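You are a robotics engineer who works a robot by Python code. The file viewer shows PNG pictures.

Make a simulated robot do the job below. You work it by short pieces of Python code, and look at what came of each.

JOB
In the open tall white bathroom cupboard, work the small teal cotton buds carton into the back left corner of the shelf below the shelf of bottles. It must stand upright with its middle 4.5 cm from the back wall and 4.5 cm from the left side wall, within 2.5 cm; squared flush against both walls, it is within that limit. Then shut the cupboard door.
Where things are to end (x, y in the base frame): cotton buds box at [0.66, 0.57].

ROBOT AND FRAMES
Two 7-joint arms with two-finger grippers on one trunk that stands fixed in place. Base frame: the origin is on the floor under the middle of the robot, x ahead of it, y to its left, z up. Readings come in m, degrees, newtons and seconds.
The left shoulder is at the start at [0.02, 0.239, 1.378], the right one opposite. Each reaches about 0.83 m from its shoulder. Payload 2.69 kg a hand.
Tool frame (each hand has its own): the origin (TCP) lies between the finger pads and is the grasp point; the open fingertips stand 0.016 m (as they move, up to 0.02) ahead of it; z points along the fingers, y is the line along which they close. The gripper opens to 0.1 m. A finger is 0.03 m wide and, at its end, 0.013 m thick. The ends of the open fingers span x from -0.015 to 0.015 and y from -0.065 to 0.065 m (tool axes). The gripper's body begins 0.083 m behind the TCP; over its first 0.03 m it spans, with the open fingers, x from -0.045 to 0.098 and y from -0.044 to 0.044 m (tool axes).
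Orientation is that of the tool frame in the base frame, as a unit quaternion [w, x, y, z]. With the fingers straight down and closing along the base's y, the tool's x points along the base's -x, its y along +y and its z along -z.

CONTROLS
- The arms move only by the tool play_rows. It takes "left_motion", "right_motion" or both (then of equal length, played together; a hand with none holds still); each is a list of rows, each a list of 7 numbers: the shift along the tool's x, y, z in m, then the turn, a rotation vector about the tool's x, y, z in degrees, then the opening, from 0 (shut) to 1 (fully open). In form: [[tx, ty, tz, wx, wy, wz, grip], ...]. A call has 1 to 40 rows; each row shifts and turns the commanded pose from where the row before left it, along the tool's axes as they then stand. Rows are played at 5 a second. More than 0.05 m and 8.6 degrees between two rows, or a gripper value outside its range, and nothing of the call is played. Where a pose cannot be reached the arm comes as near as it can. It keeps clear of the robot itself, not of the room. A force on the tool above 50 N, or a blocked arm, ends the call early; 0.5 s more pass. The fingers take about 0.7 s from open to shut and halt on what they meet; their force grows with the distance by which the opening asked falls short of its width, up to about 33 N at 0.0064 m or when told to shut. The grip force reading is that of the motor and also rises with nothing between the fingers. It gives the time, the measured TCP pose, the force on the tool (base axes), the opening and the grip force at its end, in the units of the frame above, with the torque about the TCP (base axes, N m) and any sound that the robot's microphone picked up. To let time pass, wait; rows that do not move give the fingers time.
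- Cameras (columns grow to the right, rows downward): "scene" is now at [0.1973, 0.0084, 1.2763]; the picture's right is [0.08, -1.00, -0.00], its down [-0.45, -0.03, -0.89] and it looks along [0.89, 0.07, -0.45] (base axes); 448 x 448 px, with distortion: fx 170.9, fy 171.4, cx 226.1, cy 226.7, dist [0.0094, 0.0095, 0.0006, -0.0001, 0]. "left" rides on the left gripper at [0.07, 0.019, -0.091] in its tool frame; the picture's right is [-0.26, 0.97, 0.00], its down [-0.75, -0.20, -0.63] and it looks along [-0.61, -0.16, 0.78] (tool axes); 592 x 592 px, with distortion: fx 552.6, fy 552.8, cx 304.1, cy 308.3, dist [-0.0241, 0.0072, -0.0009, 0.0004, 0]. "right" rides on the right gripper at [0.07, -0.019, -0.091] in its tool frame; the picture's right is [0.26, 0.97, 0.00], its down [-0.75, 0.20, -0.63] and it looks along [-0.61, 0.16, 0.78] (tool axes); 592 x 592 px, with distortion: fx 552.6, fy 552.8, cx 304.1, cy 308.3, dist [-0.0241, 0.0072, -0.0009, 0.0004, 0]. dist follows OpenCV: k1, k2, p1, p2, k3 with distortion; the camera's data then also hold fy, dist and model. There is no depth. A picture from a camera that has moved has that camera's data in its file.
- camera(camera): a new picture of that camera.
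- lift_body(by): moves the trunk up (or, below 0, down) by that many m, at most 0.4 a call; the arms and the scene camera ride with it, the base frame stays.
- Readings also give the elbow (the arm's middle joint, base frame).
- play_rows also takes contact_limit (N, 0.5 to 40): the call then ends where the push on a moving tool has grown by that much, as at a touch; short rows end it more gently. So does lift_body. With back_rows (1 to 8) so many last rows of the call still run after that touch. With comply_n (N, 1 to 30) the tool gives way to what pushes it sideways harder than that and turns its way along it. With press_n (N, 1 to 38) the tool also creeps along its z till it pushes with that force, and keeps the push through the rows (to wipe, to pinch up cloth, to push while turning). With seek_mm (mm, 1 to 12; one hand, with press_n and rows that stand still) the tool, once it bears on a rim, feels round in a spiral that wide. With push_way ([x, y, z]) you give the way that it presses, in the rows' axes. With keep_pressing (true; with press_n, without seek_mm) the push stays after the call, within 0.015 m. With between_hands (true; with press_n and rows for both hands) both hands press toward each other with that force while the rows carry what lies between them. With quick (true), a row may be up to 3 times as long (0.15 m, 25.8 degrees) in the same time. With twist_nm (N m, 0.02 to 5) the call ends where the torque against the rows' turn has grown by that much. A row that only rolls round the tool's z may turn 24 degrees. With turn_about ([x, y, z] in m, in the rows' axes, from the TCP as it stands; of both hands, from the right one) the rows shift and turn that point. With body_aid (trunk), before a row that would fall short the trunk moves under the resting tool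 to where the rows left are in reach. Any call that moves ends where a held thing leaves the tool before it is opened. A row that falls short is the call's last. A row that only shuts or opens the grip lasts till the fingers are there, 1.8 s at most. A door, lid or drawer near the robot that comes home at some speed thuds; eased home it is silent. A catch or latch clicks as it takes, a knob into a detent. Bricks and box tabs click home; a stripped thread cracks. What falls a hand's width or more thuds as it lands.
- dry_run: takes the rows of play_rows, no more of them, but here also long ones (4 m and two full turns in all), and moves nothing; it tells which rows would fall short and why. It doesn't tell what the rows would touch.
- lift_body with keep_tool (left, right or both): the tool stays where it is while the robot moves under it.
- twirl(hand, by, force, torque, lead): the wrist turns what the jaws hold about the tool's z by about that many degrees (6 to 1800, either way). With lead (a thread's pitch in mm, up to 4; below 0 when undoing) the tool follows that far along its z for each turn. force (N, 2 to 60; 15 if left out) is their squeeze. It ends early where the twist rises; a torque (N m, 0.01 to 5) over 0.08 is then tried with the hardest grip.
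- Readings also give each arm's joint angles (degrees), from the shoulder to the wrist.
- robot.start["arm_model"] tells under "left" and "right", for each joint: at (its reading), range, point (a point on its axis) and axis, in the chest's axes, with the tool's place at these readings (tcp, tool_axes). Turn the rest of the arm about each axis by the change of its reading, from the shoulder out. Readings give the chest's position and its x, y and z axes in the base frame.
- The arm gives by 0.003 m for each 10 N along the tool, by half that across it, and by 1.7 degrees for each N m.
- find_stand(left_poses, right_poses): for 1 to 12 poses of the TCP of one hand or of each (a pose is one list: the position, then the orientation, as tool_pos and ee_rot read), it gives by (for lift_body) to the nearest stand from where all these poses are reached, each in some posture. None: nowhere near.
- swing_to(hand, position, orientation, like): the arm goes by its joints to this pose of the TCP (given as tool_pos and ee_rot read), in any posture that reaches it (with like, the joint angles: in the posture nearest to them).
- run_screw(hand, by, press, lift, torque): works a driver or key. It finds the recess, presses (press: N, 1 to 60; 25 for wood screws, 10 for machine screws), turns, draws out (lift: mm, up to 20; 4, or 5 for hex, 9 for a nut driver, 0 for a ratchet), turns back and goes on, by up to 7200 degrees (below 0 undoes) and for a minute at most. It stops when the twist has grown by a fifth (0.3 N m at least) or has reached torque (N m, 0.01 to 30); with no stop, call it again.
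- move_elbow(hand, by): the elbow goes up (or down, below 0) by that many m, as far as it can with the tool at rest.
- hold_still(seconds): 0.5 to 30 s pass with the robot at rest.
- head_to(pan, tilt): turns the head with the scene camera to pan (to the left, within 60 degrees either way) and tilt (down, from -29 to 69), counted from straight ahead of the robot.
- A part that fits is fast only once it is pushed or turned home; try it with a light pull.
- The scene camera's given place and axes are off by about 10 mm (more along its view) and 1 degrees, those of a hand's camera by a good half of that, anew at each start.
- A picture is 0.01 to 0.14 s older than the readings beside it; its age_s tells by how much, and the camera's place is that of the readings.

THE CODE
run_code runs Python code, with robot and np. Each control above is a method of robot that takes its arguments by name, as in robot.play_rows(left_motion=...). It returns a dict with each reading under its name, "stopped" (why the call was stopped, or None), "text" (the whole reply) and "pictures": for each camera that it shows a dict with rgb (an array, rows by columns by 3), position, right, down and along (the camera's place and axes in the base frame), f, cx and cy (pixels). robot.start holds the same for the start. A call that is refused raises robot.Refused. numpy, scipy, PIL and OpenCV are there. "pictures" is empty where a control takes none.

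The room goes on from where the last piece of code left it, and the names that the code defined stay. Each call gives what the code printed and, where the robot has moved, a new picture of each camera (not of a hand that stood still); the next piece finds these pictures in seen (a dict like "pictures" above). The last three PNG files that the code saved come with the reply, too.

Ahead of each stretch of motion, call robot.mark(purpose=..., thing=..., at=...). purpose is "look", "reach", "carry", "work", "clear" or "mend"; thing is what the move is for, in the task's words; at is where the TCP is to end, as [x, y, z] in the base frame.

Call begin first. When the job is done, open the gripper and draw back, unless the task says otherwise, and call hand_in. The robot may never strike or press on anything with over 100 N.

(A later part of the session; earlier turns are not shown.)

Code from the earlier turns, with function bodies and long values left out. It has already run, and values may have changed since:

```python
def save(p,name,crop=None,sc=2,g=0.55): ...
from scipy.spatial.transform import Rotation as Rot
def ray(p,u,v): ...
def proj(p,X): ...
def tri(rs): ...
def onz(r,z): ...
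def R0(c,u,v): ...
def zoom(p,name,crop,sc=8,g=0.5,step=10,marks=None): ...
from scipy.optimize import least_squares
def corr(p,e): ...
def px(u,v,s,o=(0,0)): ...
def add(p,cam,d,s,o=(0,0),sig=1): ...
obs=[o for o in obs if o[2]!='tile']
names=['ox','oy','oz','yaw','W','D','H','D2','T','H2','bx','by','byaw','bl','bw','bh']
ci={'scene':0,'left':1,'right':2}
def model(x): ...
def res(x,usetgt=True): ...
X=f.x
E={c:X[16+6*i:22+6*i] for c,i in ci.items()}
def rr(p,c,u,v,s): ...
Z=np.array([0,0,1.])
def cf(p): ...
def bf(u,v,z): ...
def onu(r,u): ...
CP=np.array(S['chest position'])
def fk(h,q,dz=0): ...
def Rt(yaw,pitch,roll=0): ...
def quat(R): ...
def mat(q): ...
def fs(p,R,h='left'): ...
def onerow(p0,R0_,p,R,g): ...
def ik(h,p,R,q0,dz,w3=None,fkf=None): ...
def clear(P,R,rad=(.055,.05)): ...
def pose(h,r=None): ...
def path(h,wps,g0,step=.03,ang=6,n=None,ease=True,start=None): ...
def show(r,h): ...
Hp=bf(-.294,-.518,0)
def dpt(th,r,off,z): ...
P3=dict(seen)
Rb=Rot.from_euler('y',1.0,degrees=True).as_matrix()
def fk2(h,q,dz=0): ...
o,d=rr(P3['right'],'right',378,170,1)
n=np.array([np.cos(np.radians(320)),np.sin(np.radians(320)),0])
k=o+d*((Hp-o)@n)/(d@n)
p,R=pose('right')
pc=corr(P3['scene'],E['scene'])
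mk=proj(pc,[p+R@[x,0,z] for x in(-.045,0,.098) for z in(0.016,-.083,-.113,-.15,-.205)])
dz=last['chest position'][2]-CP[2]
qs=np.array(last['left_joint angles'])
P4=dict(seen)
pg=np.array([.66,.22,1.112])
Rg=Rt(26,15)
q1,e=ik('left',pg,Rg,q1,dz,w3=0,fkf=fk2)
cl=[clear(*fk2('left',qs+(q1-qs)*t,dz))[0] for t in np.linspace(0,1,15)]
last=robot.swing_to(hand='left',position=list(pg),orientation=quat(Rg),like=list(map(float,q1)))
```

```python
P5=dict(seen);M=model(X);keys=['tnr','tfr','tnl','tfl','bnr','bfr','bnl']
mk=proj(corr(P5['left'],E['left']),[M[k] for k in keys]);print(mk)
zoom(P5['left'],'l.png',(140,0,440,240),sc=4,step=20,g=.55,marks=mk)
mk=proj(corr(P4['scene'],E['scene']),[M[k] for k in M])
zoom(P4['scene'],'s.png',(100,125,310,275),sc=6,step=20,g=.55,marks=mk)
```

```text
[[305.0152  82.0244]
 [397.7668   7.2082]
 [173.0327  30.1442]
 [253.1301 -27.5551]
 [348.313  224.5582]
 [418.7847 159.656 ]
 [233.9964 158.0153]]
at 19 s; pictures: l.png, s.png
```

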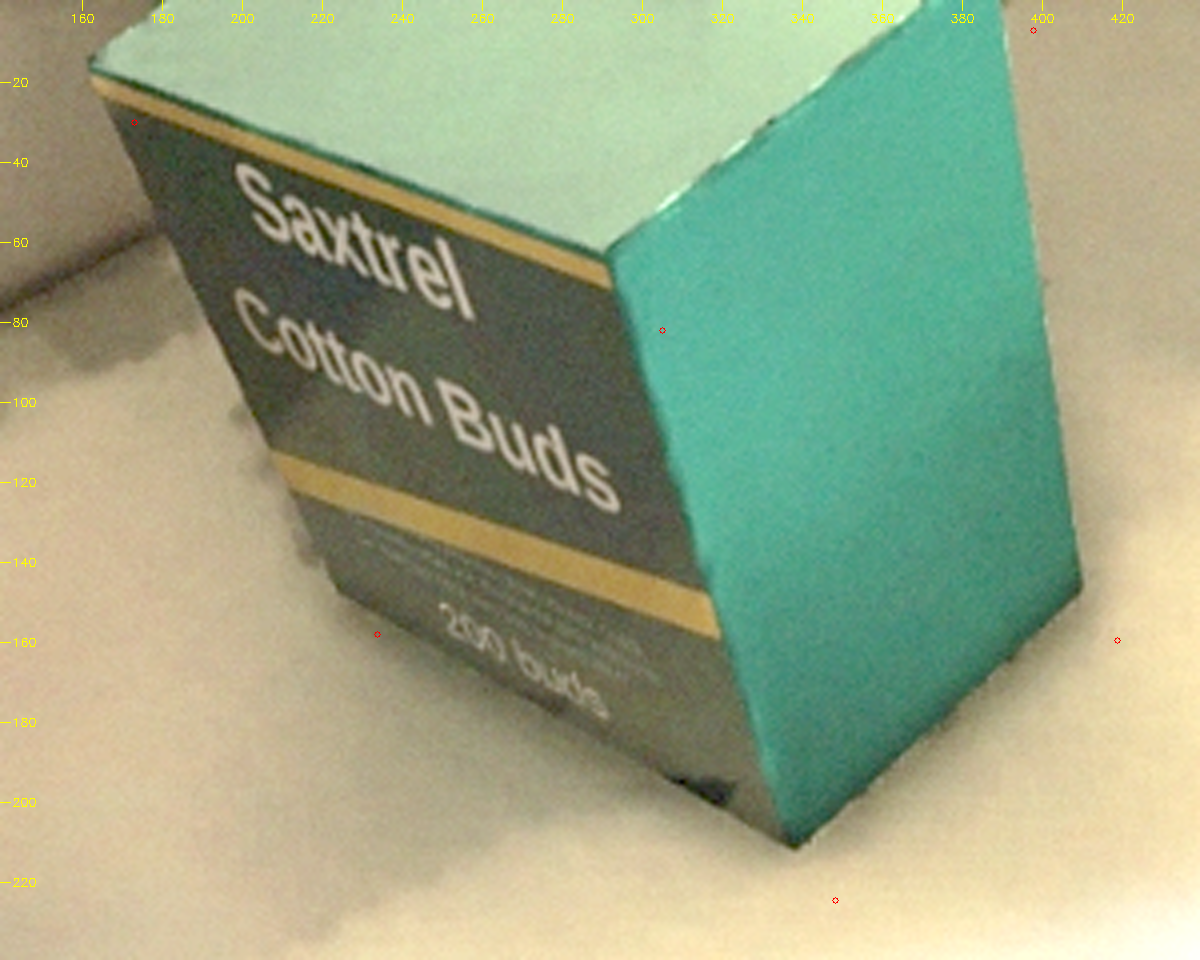

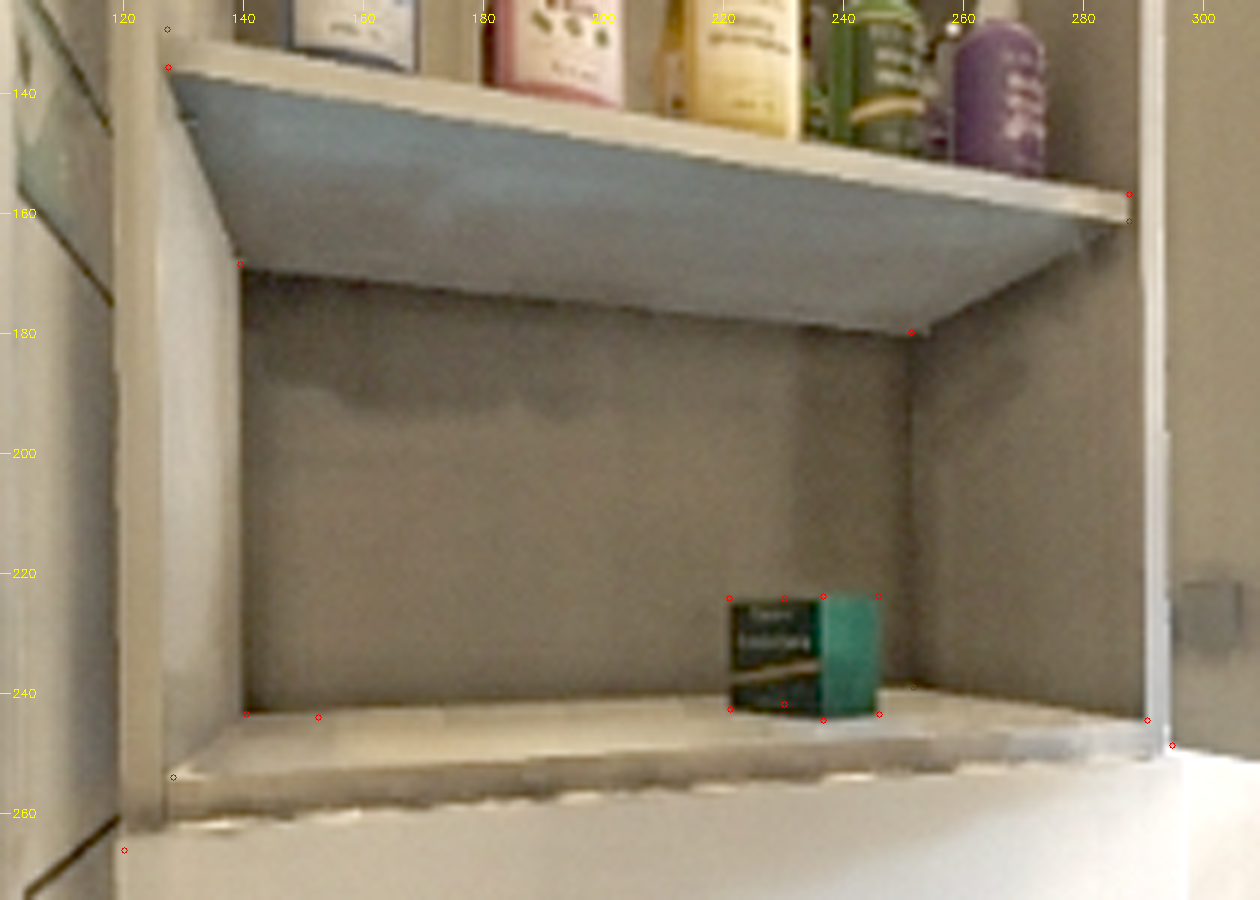

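```python
add(P5['left'],'left',dict(tnr=(605,252),tnl=(85,65),bnr=(795,849),bfr=(1083,586),bnl=(337,589)),4,(140,0),1.)
add(P4['scene'],'scene',dict(tnr=(822,596),tnl=(729,599),tfr=(879,596),bnr=(822,718),bfr=(879,714),bnl=(730,709),BL=(244,713),FL=(166,778),FR=(1147,720),BR=(913,688),UBL=(240,266),UBR=(911,334),UFR=(1130,221),UFRt=(1130,194)),6,(100,125),.6)
add(P4['scene'],'scene',dict(knob=(149,322)),1,sig=1);add(P4['left'],'left',dict(knob=(503,201)),1,sig=1.5)
for ut in(False,True):
    f=least_squares(res,X,args=(ut,),loss='soft_l1',x_scale=.01)
    sd=np.sqrt(np.diag(np.linalg.inv(f.jac.T@f.jac)))
    print(f.cost,{n:float(round(np.degrees(v),1) if 'yaw' in n else round(v,4)) for n,v in zip(names,f.x)});print(sd[:16]);print(f.x[16:34].reshape(3,6),f.x[34:],model(f.x)['tgt'])
X=f.x;E={c:X[16+6*i:22+6*i] for c,i in ci.items()}
print([(o[1],o[2],np.round(r_,1)) for o,r_ in zip(obs,res(X)[:2*len(obs)].reshape(-1,2)) if np.abs(r_).max()>2])
c=np.array([X[10],X[11],1.066]);A=np.array([np.cos(X[12]),np.sin(X[12]),0]);B=np.array([-A[1],A[0],0])
for yaw in(25,30,35,40,45):
    for off in(.015,.03):
        p=c-off*A;R=Rt(yaw,14);w=p-.205*R[:,2]
        print(yaw,off,round(np.hypot(w[0]-.02,w[1]-.238),3),robot.dry_run(left_motion=path('left',[(p,R,1)],1,step=.02))['text'][:150])
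```

```text
38.47819608414171 {'ox': 0.6578, 'oy': 0.6336, 'oz': 1.0287, 'yaw': 45.2, 'W': 0.5009, 'D': 0.2739, 'H': 0.2948, 'D2': 0.2613, 'T': 0.0159, 'H2': 0.6221, 'bx': 0.7958, 'by': 0.2934, 'byaw': 64.7, 'bl': 0.0887, 'bw': 0.0487, 'bh': 0.0737}
[0.003  0.0028 0.0022 0.0045 0.0021 0.0024 0.0013 0.0022 0.0013 0.0025 0.002  0.0013 0.0066 0.0006 0.0005 0.0005]
[[-0.0059 -0.0015 -0.0049  0.0116 -0.0033  0.0003]
 [ 0.0031  0.0032 -0.0043  0.0005 -0.0087  0.0124]
 [ 0.0037  0.0057  0.0041 -0.0049  0.0038 -0.0014]] [0.8071 0.0726 1.0153 0.4703 0.3774 0.8739 0.4554 0.455  0.9991] [0.658  0.5699 1.0287]
38.56630188649494 {'ox': 0.6584, 'oy': 0.6339, 'oz': 1.0285, 'yaw': 45.1, 'W': 0.5011, 'D': 0.2742, 'H': 0.2949, 'D2': 0.2615, 'T': 0.0159, 'H2': 0.6223, 'bx': 0.7961, 'by': 0.2934, 'byaw': 64.7, 'bl': 0.0888, 'bw': 0.0488, 'bh': 0.0737}
[0.0024 0.0022 0.0021 0.0042 0.0019 0.0021 0.0013 0.0019 0.0013 0.0024 0.0018 0.0012 0.0066 0.0006 0.0005 0.0005]
[[-0.006  -0.0014 -0.0048  0.0115 -0.003   0.0004]
 [ 0.0033  0.0031 -0.0041  0.0003 -0.0088  0.0126]
 [ 0.0037  0.0056  0.0041 -0.005   0.0037 -0.0013]] [0.8074 0.0725 1.0151 0.4704 0.3774 0.8737 0.4556 0.4552 0.9988] [0.6586 0.5702 1.0285]
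[('left', 'bfr', array([-0.3,  2.2])), ('scene', 'FL', array([-0.9, -2.4])), ('left', 'LDTL', array([ 0.1, -3. ])), ('scene', 'UFL', array([-3. ,  0.4])), ('scene', 'UFLt', array([-2.9, -0.2]))]
25 0.015 0.591 every row is in reach
25 0.03 0.586 every row is in reach
30 0.015 0.6 every row is in reach
30 0.03 0.595 every row is in reach
35 0.015 0.611 every row is in reach
35 0.03 0.606 every row is in reach
40 0.015 0.623 every row is in reach
40 0.03 0.619 every row is in reach
45 0.015 0.637 left hand would fall short: row 9, 10 (row 9: the arm is stretched; short by 0.005 m and 1.0 degrees; no clear posture reaches the last pose from here
45 0.03 0.633 left hand would fall short: row 9 (row 9: the arm is stretched; short by 0.008 m and 1.0 degrees; no clear posture reaches the last pose from here; it
at 19 s; pictures: scene
```

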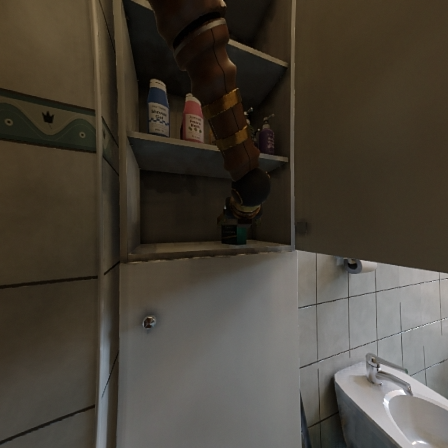

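```python
O=X[:3].copy()
def hv(yaw): t=np.radians(yaw);return np.array([np.cos(t),np.sin(t),0])
c=np.array([X[10],X[11],1.067])
ph=c-.017*hv(40)-.002*hv(130)
rows=path('left',[(ph-.06*hv(40)+.008*Z-.003*hv(130),Rt(37,15),1),(ph,Rt(40,15),1)],1,step=.018)
print(ph,len(rows),robot.dry_run(left_motion=rows)['text'])
robot.mark(purpose="reach",thing="cotton buds carton",at=list(ph))
last=robot.play_rows(left_motion=rows);show(last,'left')
```

```text
[0.7843 0.2809 1.067 ] 11 every row is in reach
stopped None t 22.2 chest [0.0188, 0.0001, 1.1472]
  left_tool_pos [0.7849, 0.2797, 1.0679]
  left_ee_rot [-0.209, 0.746, 0.272, 0.571]
  left_wrist_force [-0.2, 0.4, -0.8]
  left_wrist_torque [0.01, 0.01, -0.05]
  left_opening 0.1
  left_grasp_force 0.0
  left_joint angles [108.1, -4.8, 11.2, 41.1, 80.0, 49.8, 108.2]
  left_elbow [0.3342, 0.2047, 1.2224]
  left joints allow a turn about the tool's z of [270.0, -70.0]
  cf tcp [-0.161  -0.3399  1.0679] cf elbow [-0.5327 -0.0742  1.2224]
at 22 s; pictures: scene, left
```

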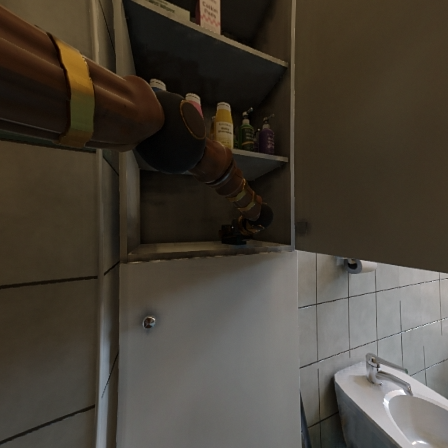

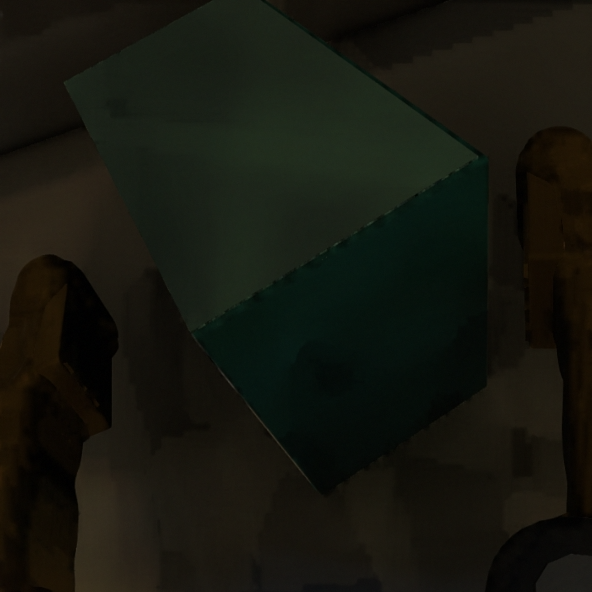

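```python
P6=dict(seen)
add(P6['left'],'left',dict(tnr=(191,333),tnl=(64,84),tfr=(488,158),bnr=(323,495),bfr=(487,385)),1,sig=2.)
f=least_squares(res,X,loss='soft_l1',x_scale=.01);X=f.x;E={c_:X[16+6*i:22+6*i] for c_,i in ci.items()};O=X[:3].copy()
print(f.cost,{n:float(round(np.degrees(v),1) if 'yaw' in n else round(v,4)) for n,v in zip(names,f.x)},E['left'],res(X)[2*len(obs)-10:2*len(obs)])
p,R=pose('left');ps=p+.05*hv(137);ps[2]=1.066
rows=path('left',[(ps,Rt(42,15),1)],1,step=.007)
print(len(rows),robot.dry_run(left_motion=rows)['text'])
robot.mark(purpose="work",thing="cotton buds carton",at=list(ps))
last=robot.play_rows(left_motion=rows,contact_limit=8);show(last,'left')
save(robot.camera(camera='left')['pictures']['left'],'l.png',g=.45)
```

```text
43.34583276629476 {'ox': 0.6591, 'oy': 0.6349, 'oz': 1.0269, 'yaw': 45.1, 'W': 0.5015, 'D': 0.2743, 'H': 0.2953, 'D2': 0.2618, 'T': 0.0159, 'H2': 0.623, 'bx': 0.7977, 'by': 0.2944, 'byaw': 64.4, 'bl': 0.089, 'bw': 0.0491, 'bh': 0.0739} [ 0.0015  0.0032 -0.0026  0.0019 -0.0039  0.0171] [ 0.8     2.153  -0.0667 -0.6916 -1.0741 -0.5933 -0.8571 -0.1263 -0.2784  0.194 ]
10 every row is in reach
stopped None t 25.3 chest [0.0188, 0.0001, 1.1472]
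  left_tool_pos [0.748, 0.314, 1.065]
  left_ee_rot [-0.213, 0.742, 0.286, 0.568]
  left_wrist_force [-0.1, -0.1, 0.3]
  left_wrist_torque [0.01, 0.01, 0.0]
  left_opening 0.1
  left_grasp_force 0.1
  left_joint angles [117.2, -2.3, 7.8, 61.1, 73.3, 49.8, 123.2]
  left_elbow [0.3197, 0.2224, 1.2686]
  left joints allow a turn about the tool's z of [290.0, -60.0]
  cf tcp [-0.164  -0.2898  1.065 ] cf elbow [-0.5317 -0.0517  1.2686]
at 25 s; pictures: scene, left, l.png
```

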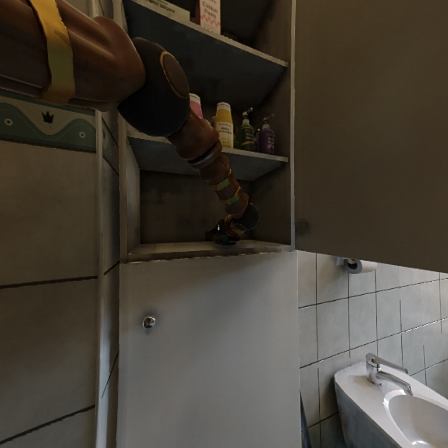

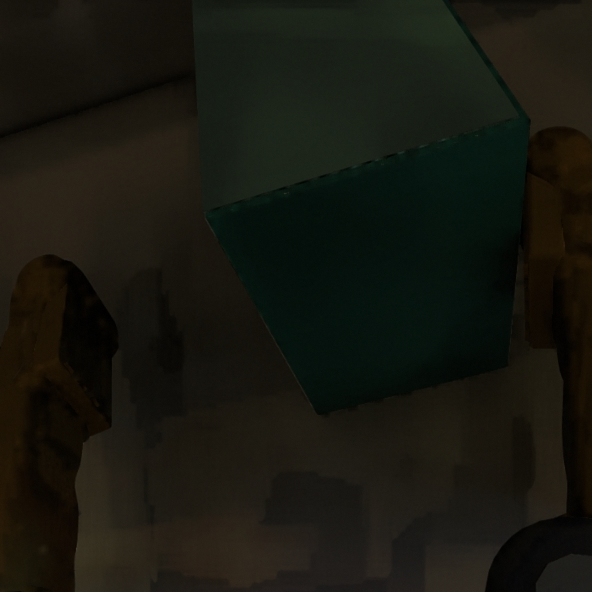

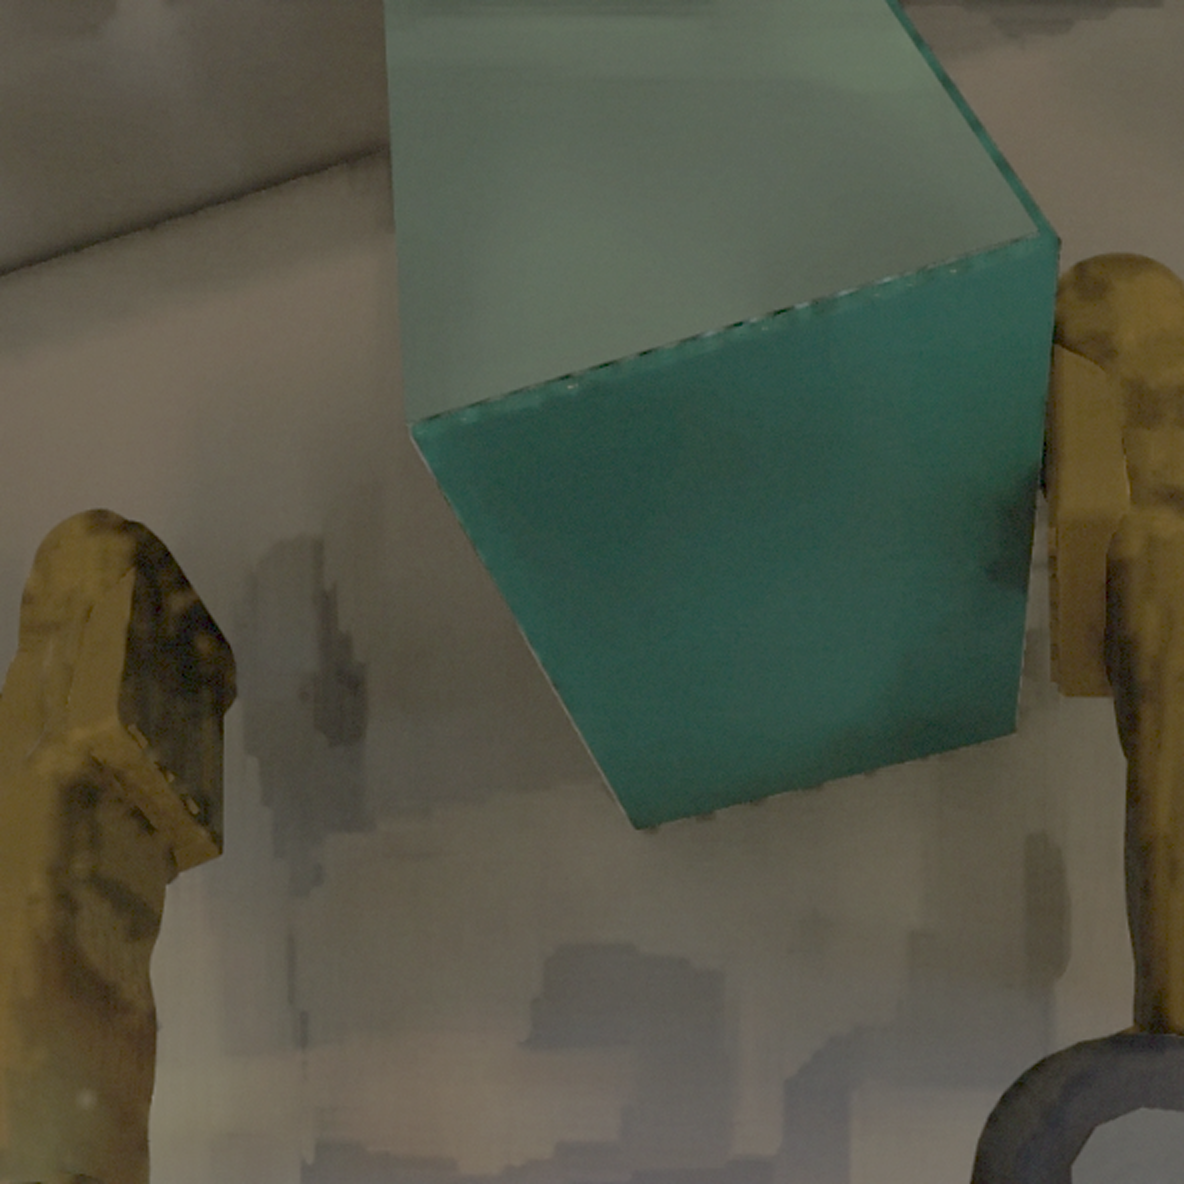

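```python
def fitbox(pic,d,s,x0_,full=False,o=(0,0)):
    pc=corr(pic,E['left']);L_,W_,H_=X[13:16]
    def corners(x):
        R=Rot.from_euler('ZYX',[x[2],*(x[4:6] if full else(0,0))],degrees=True).as_matrix();c_=np.array([x[0],x[1],x[3] if full else X[2]+H_/2])
        return np.array([c_+R@[(1 if k[2]=='l' else -1)*L_/2,(1 if k[1]=='n' else -1)*W_/2,(1 if k[0]=='t' else -1)*H_/2] for k in d])
    uv=np.array([px(*v,s,o) for v in d.values()])
    f=least_squares(lambda x:(proj(pc,corners(x))-uv).ravel(),list(x0_)+([X[2]+H_/2,0,0] if full else []),x_scale=[.01,.01,1]+([.01,1,1] if full else []))
    return f.x,np.round(f.fun,1)
dd=dict(tnr=(411,426),tfr=(1061,238),bnr=(637,829),bfr=(1016,731))
b,e=fitbox(seen['left'],dd,2,[.78,.32,42]);print(b,e,fitbox(seen['left'],dd,2,[.78,.32,42],True))
pgr=np.array([b[0],b[1],1.067])-.018*hv(b[2]);Rg=Rt(b[2],15);w=pgr-.205*Rg[:,2];print(pgr,np.hypot(w[0]-.02,w[1]-.238))
p,R=pose('left');print(R.T@(pgr-p))
rows=path('left',[((p+pgr)/2-.004*hv(b[2]+90),Rg,.95),(pgr,Rg,.7)],1,step=.008)
print(len(rows),robot.dry_run(left_motion=rows)['text'])
```

```text
[ 0.785   0.3242 45.0116] [-1.2  1.1  0.1 -1.5 -0.2 -1.3  1.6  1.1] (array([ 0.7851,  0.3246, 45.3016,  1.0634,  0.0972,  0.2905]), array([ 0.5,  0.9, -0.2, -0.9, -0.8, -1.1,  0.2,  1.1]))
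[0.7723 0.3115 1.067 ] 0.6159313913853285
[0.0061 0.0181 0.0154]
6 every row is in reach
at 25 s; pictures: scene
```

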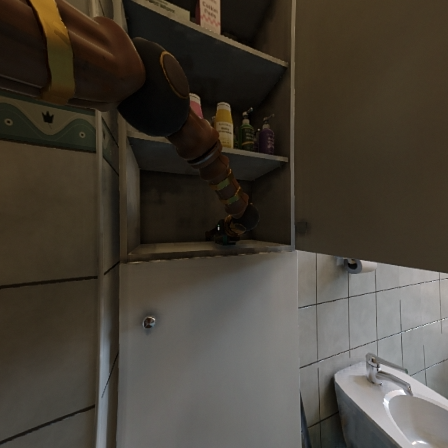

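```python
rows=rows+[[0,0,0,0,0,0,.56],[0,0,0,0,0,0,.44],[0,0,0,0,0,0,.44]]
robot.mark(purpose="reach",thing="cotton buds carton",at=list(pgr))
last=robot.play_rows(left_motion=rows);show(last,'left')
save(robot.camera(camera='left')['pictures']['left'],'l.png',g=.45)
```

```text
stopped None t 28.1 chest [0.0187, -0.0, 1.1472]
  left_tool_pos [0.7733, 0.3104, 1.0682]
  left_ee_rot [-0.239, 0.731, 0.305, 0.562]
  left_wrist_force [0.5, 0.3, 1.3]
  left_mean force [0.15, -0.08, 1.54]
  left_wrist_torque [0.01, 0.03, -0.03]
  left_opening 0.049
  left_grasp_force 19.3
  left_joint angles [108.5, -3.1, 10.8, 42.4, 80.5, 53.3, 109.2]
  left_elbow [0.332, 0.2182, 1.2231]
  left joints allow a turn about the tool's z of [270.0, -70.0]
  cf tcp [-0.1487 -0.3102  1.0682] cf elbow [-0.5259 -0.0634  1.2231]
at 28 s; pictures: scene, left, l.png
```

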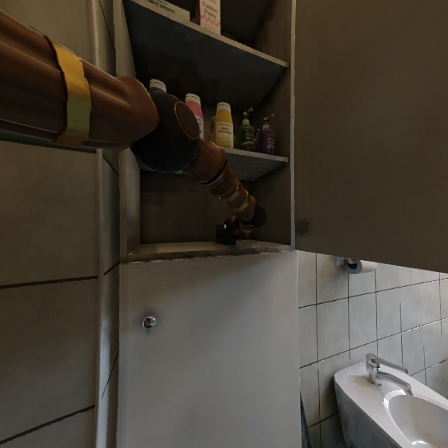

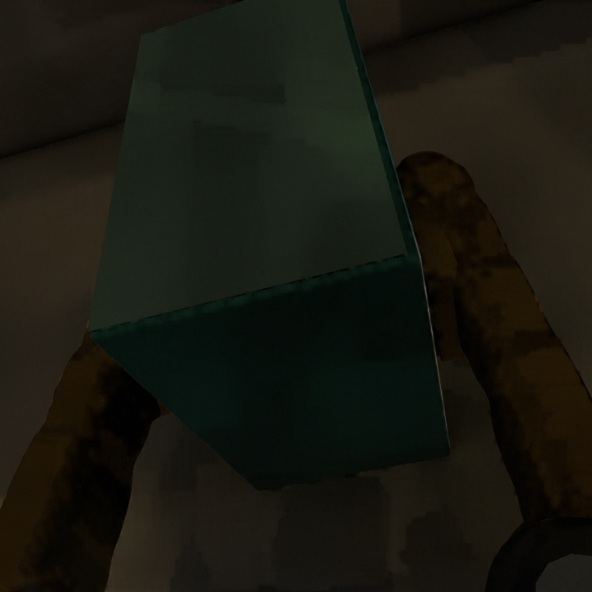

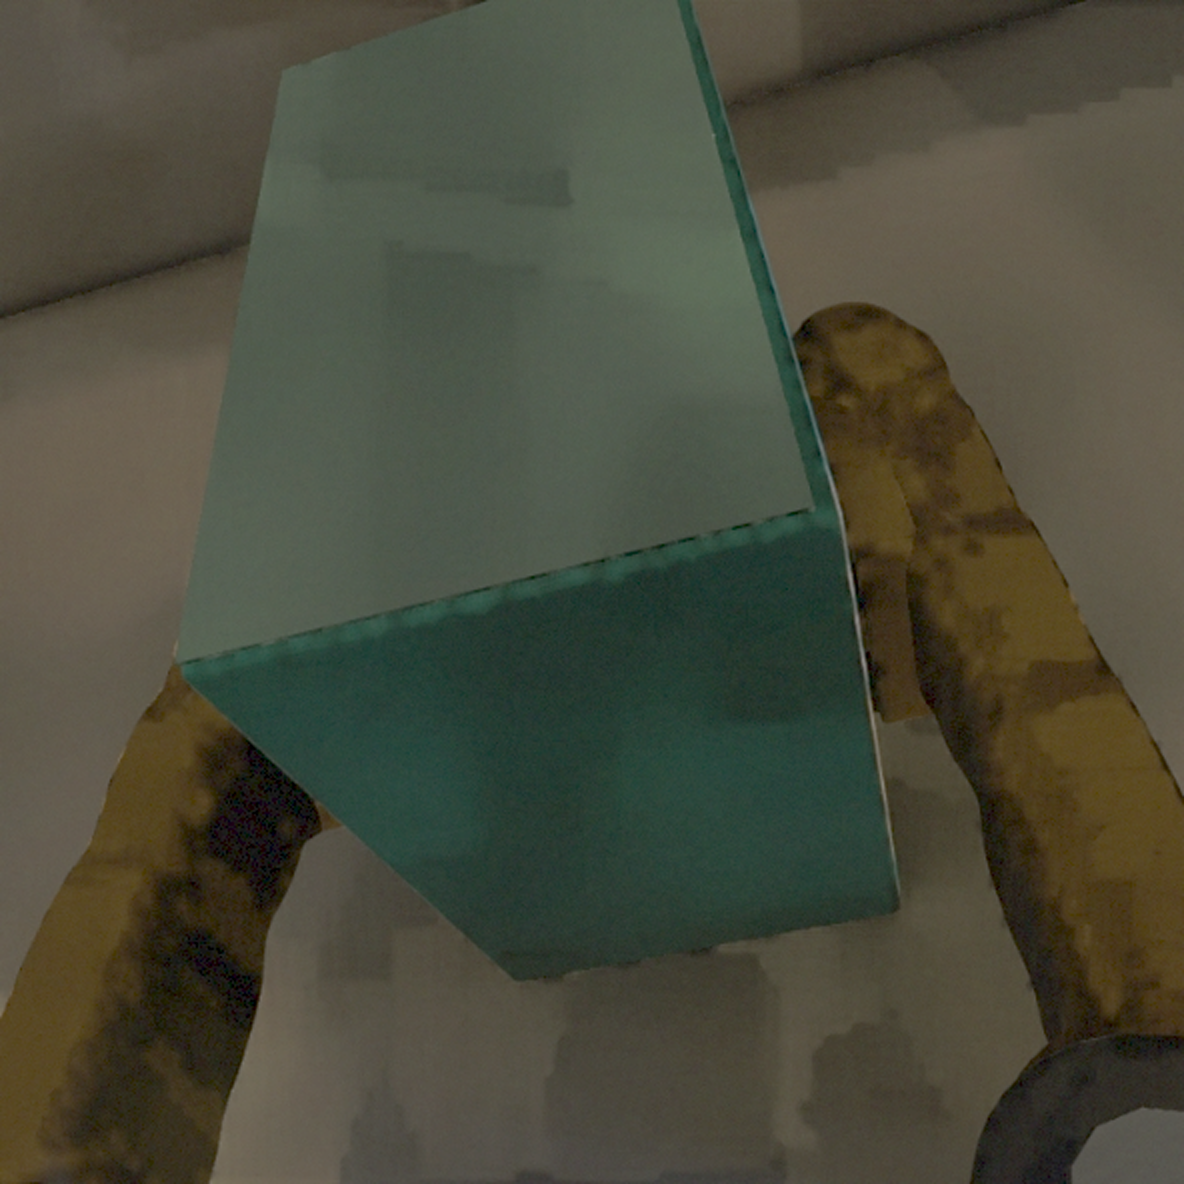

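```python
dd=dict(tnr=(176,663),tfr=(837,505),bnr=(517,981),bfr=(900,909),tnl=(283,70))
b,e=fitbox(seen['left'],dd,2,[.78,.32,45],True);print(b,e)
p,R=pose('left');inhand=R.T@(b[[0,1,3]]-p);print('in hand',inhand);zg=p[2];Rgr=R.copy()
def Ry(yaw): return Rot.from_euler('z',yaw-np.degrees(np.arctan2(Rgr[1,2],Rgr[0,2])),degrees=True).as_matrix()@Rgr
pm=bf(-.092,-.15,zg+.013)
for pp,yw in((pm,57),(bf(-.071,-.055,zg),58),(bf(-.072,-.056,zg),62)):
    for w in(20,10,0,-10):
        q,e=ik('left',pp,Ry(yw),np.array([121,10,w,72,52,54,127.]),dz,w3=w,fkf=fk2);P,Rq=fk2('left',q,dz);print(yw,np.round(q),cf(P[3]),clear(P,Rq,(.05,.043)))
rows=path('left',[(bf(-.149,-.295,zg+.011),Ry(46),.44),(bf(-.125,-.22,zg+.015),Ry(51),.44),(pm,Ry(57),.44)],.44,step=.018)
d=robot.dry_run(left_motion=rows)['text'];print(len(rows),d)
if d.startswith('every'):
    robot.mark(purpose="carry",thing="cotton buds carton",at=list(bf(-.071,-.055,zg)))
    last=robot.play_rows(left_motion=rows);show(last,'left')
```

```text
[ 0.7868  0.3234 46.1027  1.0637  0.3427  0.0989] [-0.8  1.9  0.7 -0.9 -2.9 -1.1  1.2 -1.3  1.6  1. ]
in hand [0.0004 0.0006 0.0192]
57 [119.  19.  20.  65.  60.  63. 118.] [-0.4499  0.0207  1.2662] [('hand-low', 0.032), ('fing-low', 0.041), ('el-pillar', 0.048)]
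57 [120.  13.  10.  65.  68.  58. 121.] [-0.4657  0.0007  1.2759] [('hand-low', 0.032), ('fing-low', 0.041), ('fing-back', 0.063)]
57 [121.   7.   0.  65.  76.  52. 123.] [-0.4831 -0.0211  1.2805] [('hand-low', 0.032), ('fing-low', 0.041), ('fing-back', 0.063)]
57 [120.   1. -10.  65.  85.  45. 124.] [-0.501  -0.0433  1.2794] [('hand-low', 0.032), ('fing-low', 0.041), ('fing-back', 0.063)]
58 [124.  33.  20.  77.  47.  64. 121.] [-0.4251  0.1013  1.2726] [('el-pillar', -0.03), ('fore-pillar', -0.023), ('fing-lwall', -0.013)]
58 [126.  27.  10.  77.  53.  59. 127.] [-0.4387  0.0757  1.2885] [('fing-lwall', -0.013), ('el-pillar', -0.01), ('fore-pillar', -0.003)]
58 [126.  20.   0.  77.  60.  52. 132.] [-0.4549  0.0458  1.2991] [('fing-lwall', -0.013), ('el-pillar', 0.016), ('hand-low', 0.019)]
58 [126.  12. -10.  77.  66.  45. 137.] [-0.4731  0.0133  1.3022] [('fing-lwall', -0.013), ('hand-low', 0.019), ('fing-low', 0.028)]
62 [122.  31.  20.  74.  52.  67. 121.] [-0.4271  0.0858  1.2692] [('el-pillar', -0.02), ('fore-pillar', -0.013), ('fing-lwall', -0.011)]
62 [124.  24.  10.  74.  59.  61. 125.] [-0.4407  0.0614  1.2835] [('fing-lwall', -0.011), ('el-pillar', 0.002), ('fore-pillar', 0.009)]
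62 [125.  18.   0.  74.  66.  55. 129.] [-0.4568  0.0334  1.2925] [('fing-lwall', -0.011), ('hand-low', 0.019), ('el-pillar', 0.027)]
62 [124.  11. -10.  74.  73.  47. 133.] [-0.4745  0.0034  1.2947] [('fing-lwall', -0.011), ('hand-low', 0.019), ('fing-low', 0.028)]
12 every row is in reach
stopped None t 31.0 chest [0.0189, 0.0002, 1.1476]
  left_tool_pos [0.7022, 0.4649, 1.0783]
  left_ee_rot [-0.29, 0.698, 0.376, 0.536]
  left_wrist_force [-0.2, -0.6, -1.0]
  left_wrist_torque [-0.01, -0.01, 0.02]
  left_opening 0.049
  left_grasp_force 18.7
  left_joint angles [120.4, 8.5, 2.1, 64.4, 74.6, 52.6, 122.8]
  left_elbow [0.3117, 0.2851, 1.2831]
  left joints allow a turn about the tool's z of [290.0, -60.0]
  cf tcp [-0.0897 -0.1507  1.0783] cf elbow [-0.493  -0.0017  1.2831]
at 31 s; pictures: scene, left
```

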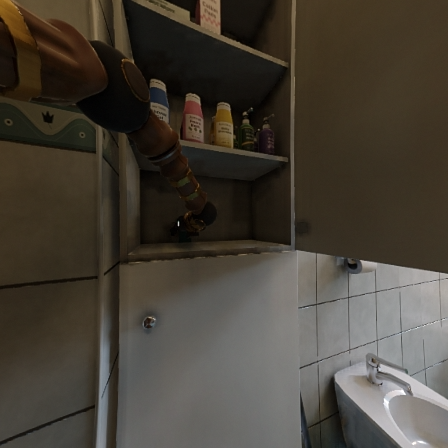

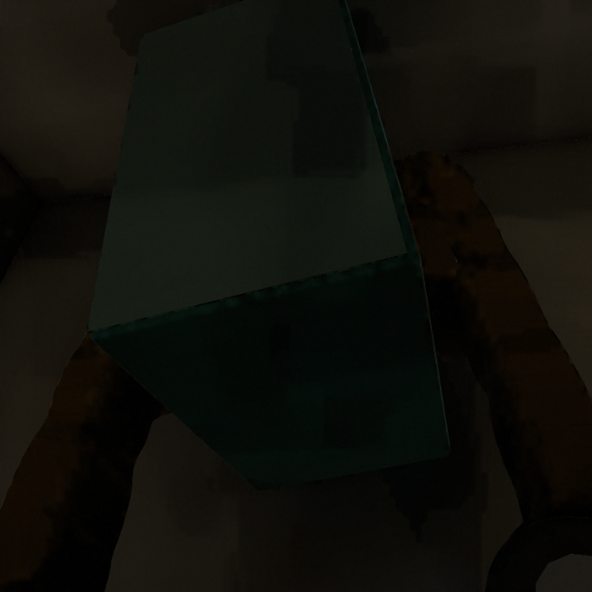

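```python
P7=dict(seen);pc=corr(P7['left'],E['left'])
mk=proj(pc,[bf(0,0,O[2]),bf(0,-.03,O[2]),bf(0,-.2,O[2]),bf(0,-.23,O[2]),bf(-.02,0,O[2]),bf(-.04,0,O[2]),bf(0,0,O[2]+.02)]);print(mk)
zoom(P7['left'],'l.png',(0,60,592,360),sc=2,step=40,g=.7,marks=mk)
zoom(P7['scene'],'s.png',(40,20,300,280),sc=4,step=20,g=.6)
print(cf(onz(ray(pc,38,204),O[2])),cf(onz(ray(pc,560,140),O[2])))
# predict posture by least-change IK
q=np.array(last['left_joint angles']);pe=bf(-.073,-.056,zg)
for t in np.linspace(0,1,6):
    q,e=ik('left',pose('left')[0]*(1-t)+pe*t,Ry(57+2*t),q,dz,fkf=fk2);P,Rq=fk2('left',q,dz);print(np.round(q),cf(P[3]),clear(P,Rq,(.05,.043)))
```

```text
[[ 37.2805 215.7492]
 [ 92.5588 208.6439]
 [501.0898 157.5301]
 [594.3368 146.1891]
 [ 19.8373 249.3563]
 [  0.7996 286.1646]
 [  7.6051 183.5518]]
[0.0079 0.0033 1.0269] [ 0.0053 -0.2199  1.0269]
[120.   9.   2.  64.  75.  53. 122.] [-0.4781 -0.0176  1.2762] [('hand-low', 0.029), ('fing-low', 0.038), ('fing-back', 0.061)]
[121.  10.   1.  67.  73.  52. 125.] [-0.4756 -0.0088  1.2828] [('hand-low', 0.027), ('fing-low', 0.036), ('fing-back', 0.057)]
[123.  11.  -1.  70.  71.  51. 127.] [-0.4729  0.      1.2884] [('hand-low', 0.025), ('fing-low', 0.034), ('fing-lwall', 0.045)]
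[124.  13.  -2.  72.  69.  51. 130.] [-0.4702  0.0089  1.2933] [('hand-low', 0.023), ('fing-lwall', 0.026), ('fing-low', 0.032)]
[125.  14.  -3.  75.  66.  50. 132.] [-0.4674  0.018   1.2974] [('fing-lwall', 0.007), ('hand-low', 0.021), ('fing-low', 0.03)]
[126.  15.  -5.  77.  64.  50. 134.] [-0.4646  0.0273  1.3008] [('fing-lwall', -0.012), ('hand-low', 0.019), ('fing-low', 0.028)]
at 31 s; pictures: l.png, s.png
```

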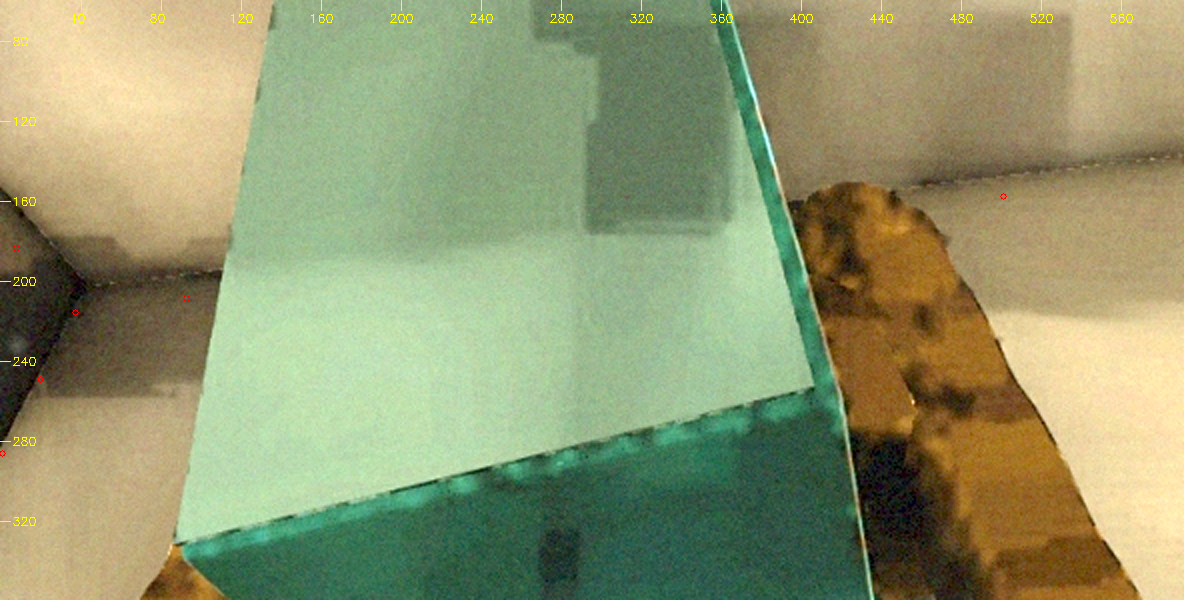

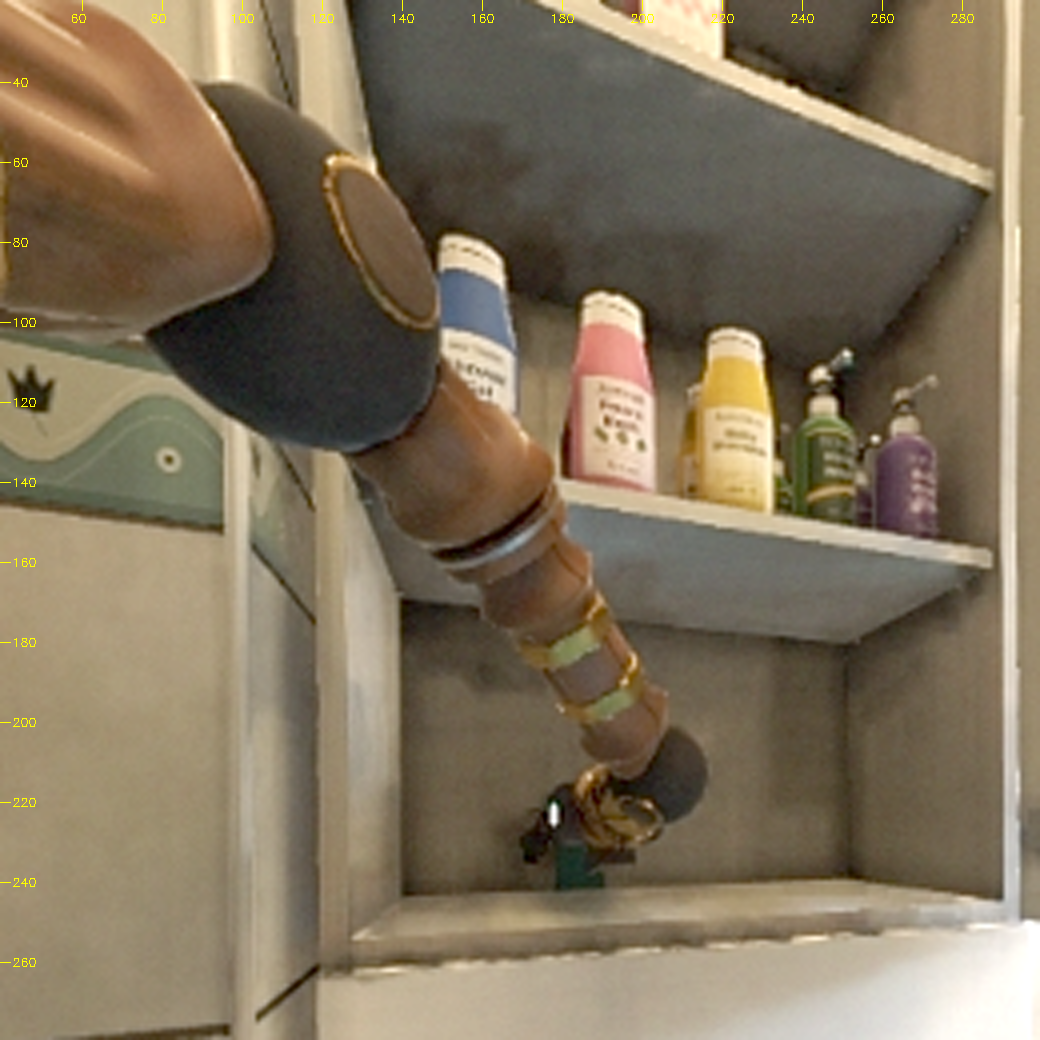

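```python
p,R=pose('left');pc=corr(P7['scene'],E['scene'])
pts_=[p+R@np.array(v) for v in([0,0,0],[0,.04,0],[0,-.04,0],[0,.044,-.083],[0,-.044,-.083],[.07,.019,-.091],[.09,.019,-.11],[0,0,-.205],[-.045,0,-.1])]
mk=proj(pc,pts_);print(mk,cf(np.array(pts_)))
ims=[robot.camera(camera='scene')['pictures']['scene'] for i in range(5)]
av=dict(ims[0]);av['rgb']=np.mean([i['rgb'] for i in ims],0)
zoom(av,'s.png',(150,185,230,255),sc=14,step=10,g=.5,marks=mk)
```

```text
[[182.0815 230.5312]
 [192.1101 230.3291]
 [171.3526 230.7485]
 [201.5492 224.6631]
 [176.6754 224.6947]
 [193.6294 204.7664]
 [195.0304 197.2902]
 [204.5496 213.0943]
 [192.7837 236.625 ]] [[-0.0897 -0.1507  1.0783]
 [-0.0816 -0.1899  1.0782]
 [-0.0978 -0.1115  1.0784]
 [-0.1593 -0.2101  1.0996]
 [-0.1772 -0.1239  1.0997]
 [-0.1543 -0.1836  1.1693]
 [-0.1672 -0.1863  1.1935]
 [-0.2837 -0.1909  1.131 ]
 [-0.1957 -0.1726  1.0605]]
at 31 s; pictures: s.png
```

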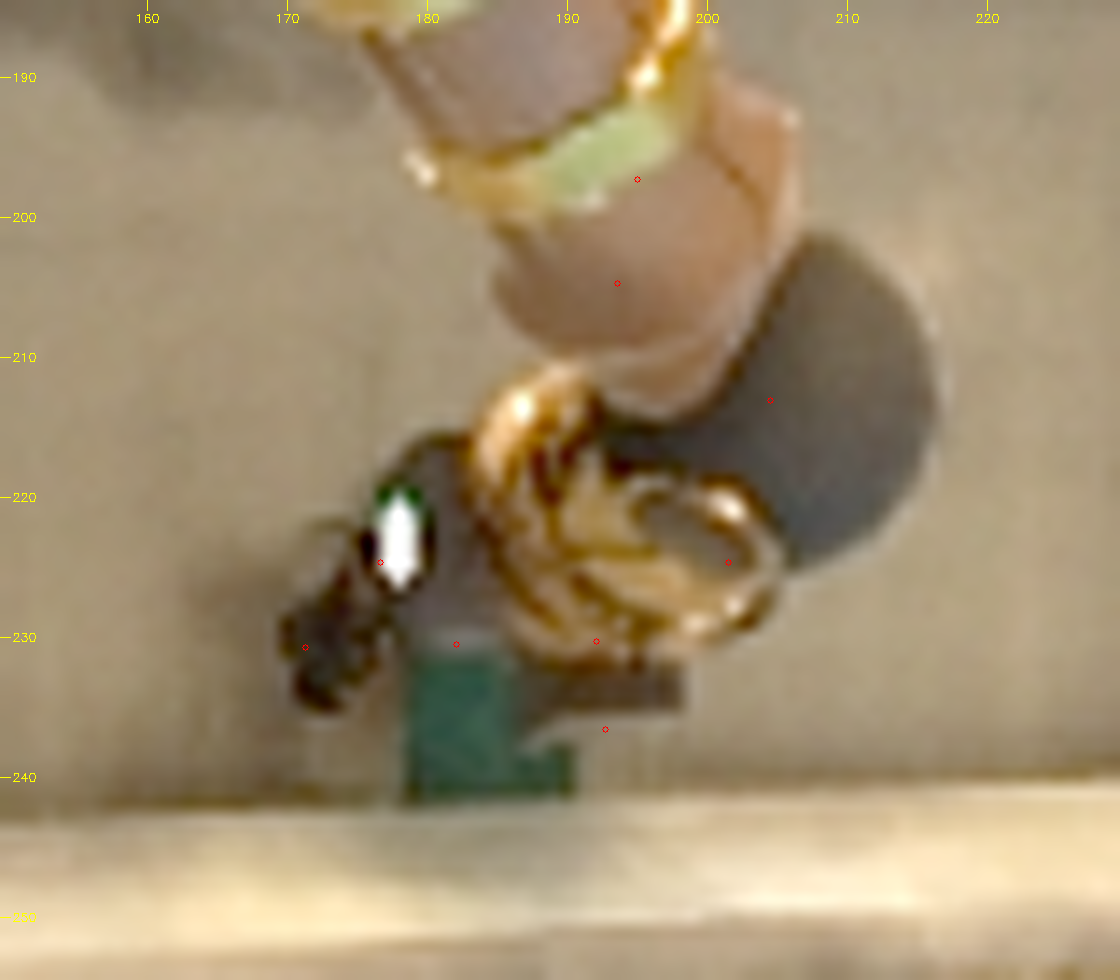

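```python
pe=bf(-.069,-.056,zg-.002)
rows=path('left',[(bf(-.080,-.08,1.079),Ry(58),.44),(bf(-.070,-.058,1.076),Ry(58),.44),(pe,Ry(58),.44)],.44,step=.008)
d=robot.dry_run(left_motion=rows)['text'];print(len(rows),d)
if d.startswith('every'):
    robot.mark(purpose="carry",thing="cotton buds carton",at=list(pe))
    last=robot.play_rows(left_motion=rows,contact_limit=4);show(last,'left')
    save(robot.camera(camera='left')['pictures']['left'],'l.png',g=.4)
```

```text
16 every row is in reach
stopped None t 35.8 chest [0.0189, 0.0002, 1.1474]
  left_tool_pos [0.65, 0.5477, 1.0686]
  left_ee_rot [-0.297, 0.694, 0.378, 0.536]
  left_wrist_force [0.4, -0.1, 0.5]
  left_wrist_torque [-0.06, 0.04, 0.03]
  left_opening 0.049
  left_grasp_force 18.7
  left_joint angles [125.8, 15.2, -5.7, 76.4, 62.7, 48.0, 135.0]
  left_elbow [0.287, 0.3236, 1.3043]
  left joints allow a turn about the tool's z of [310.0, -60.0]
  cf tcp [-0.0681 -0.0552  1.0686] cf elbow [-0.4832  0.043   1.3043]
at 36 s; pictures: scene, left, l.png
```

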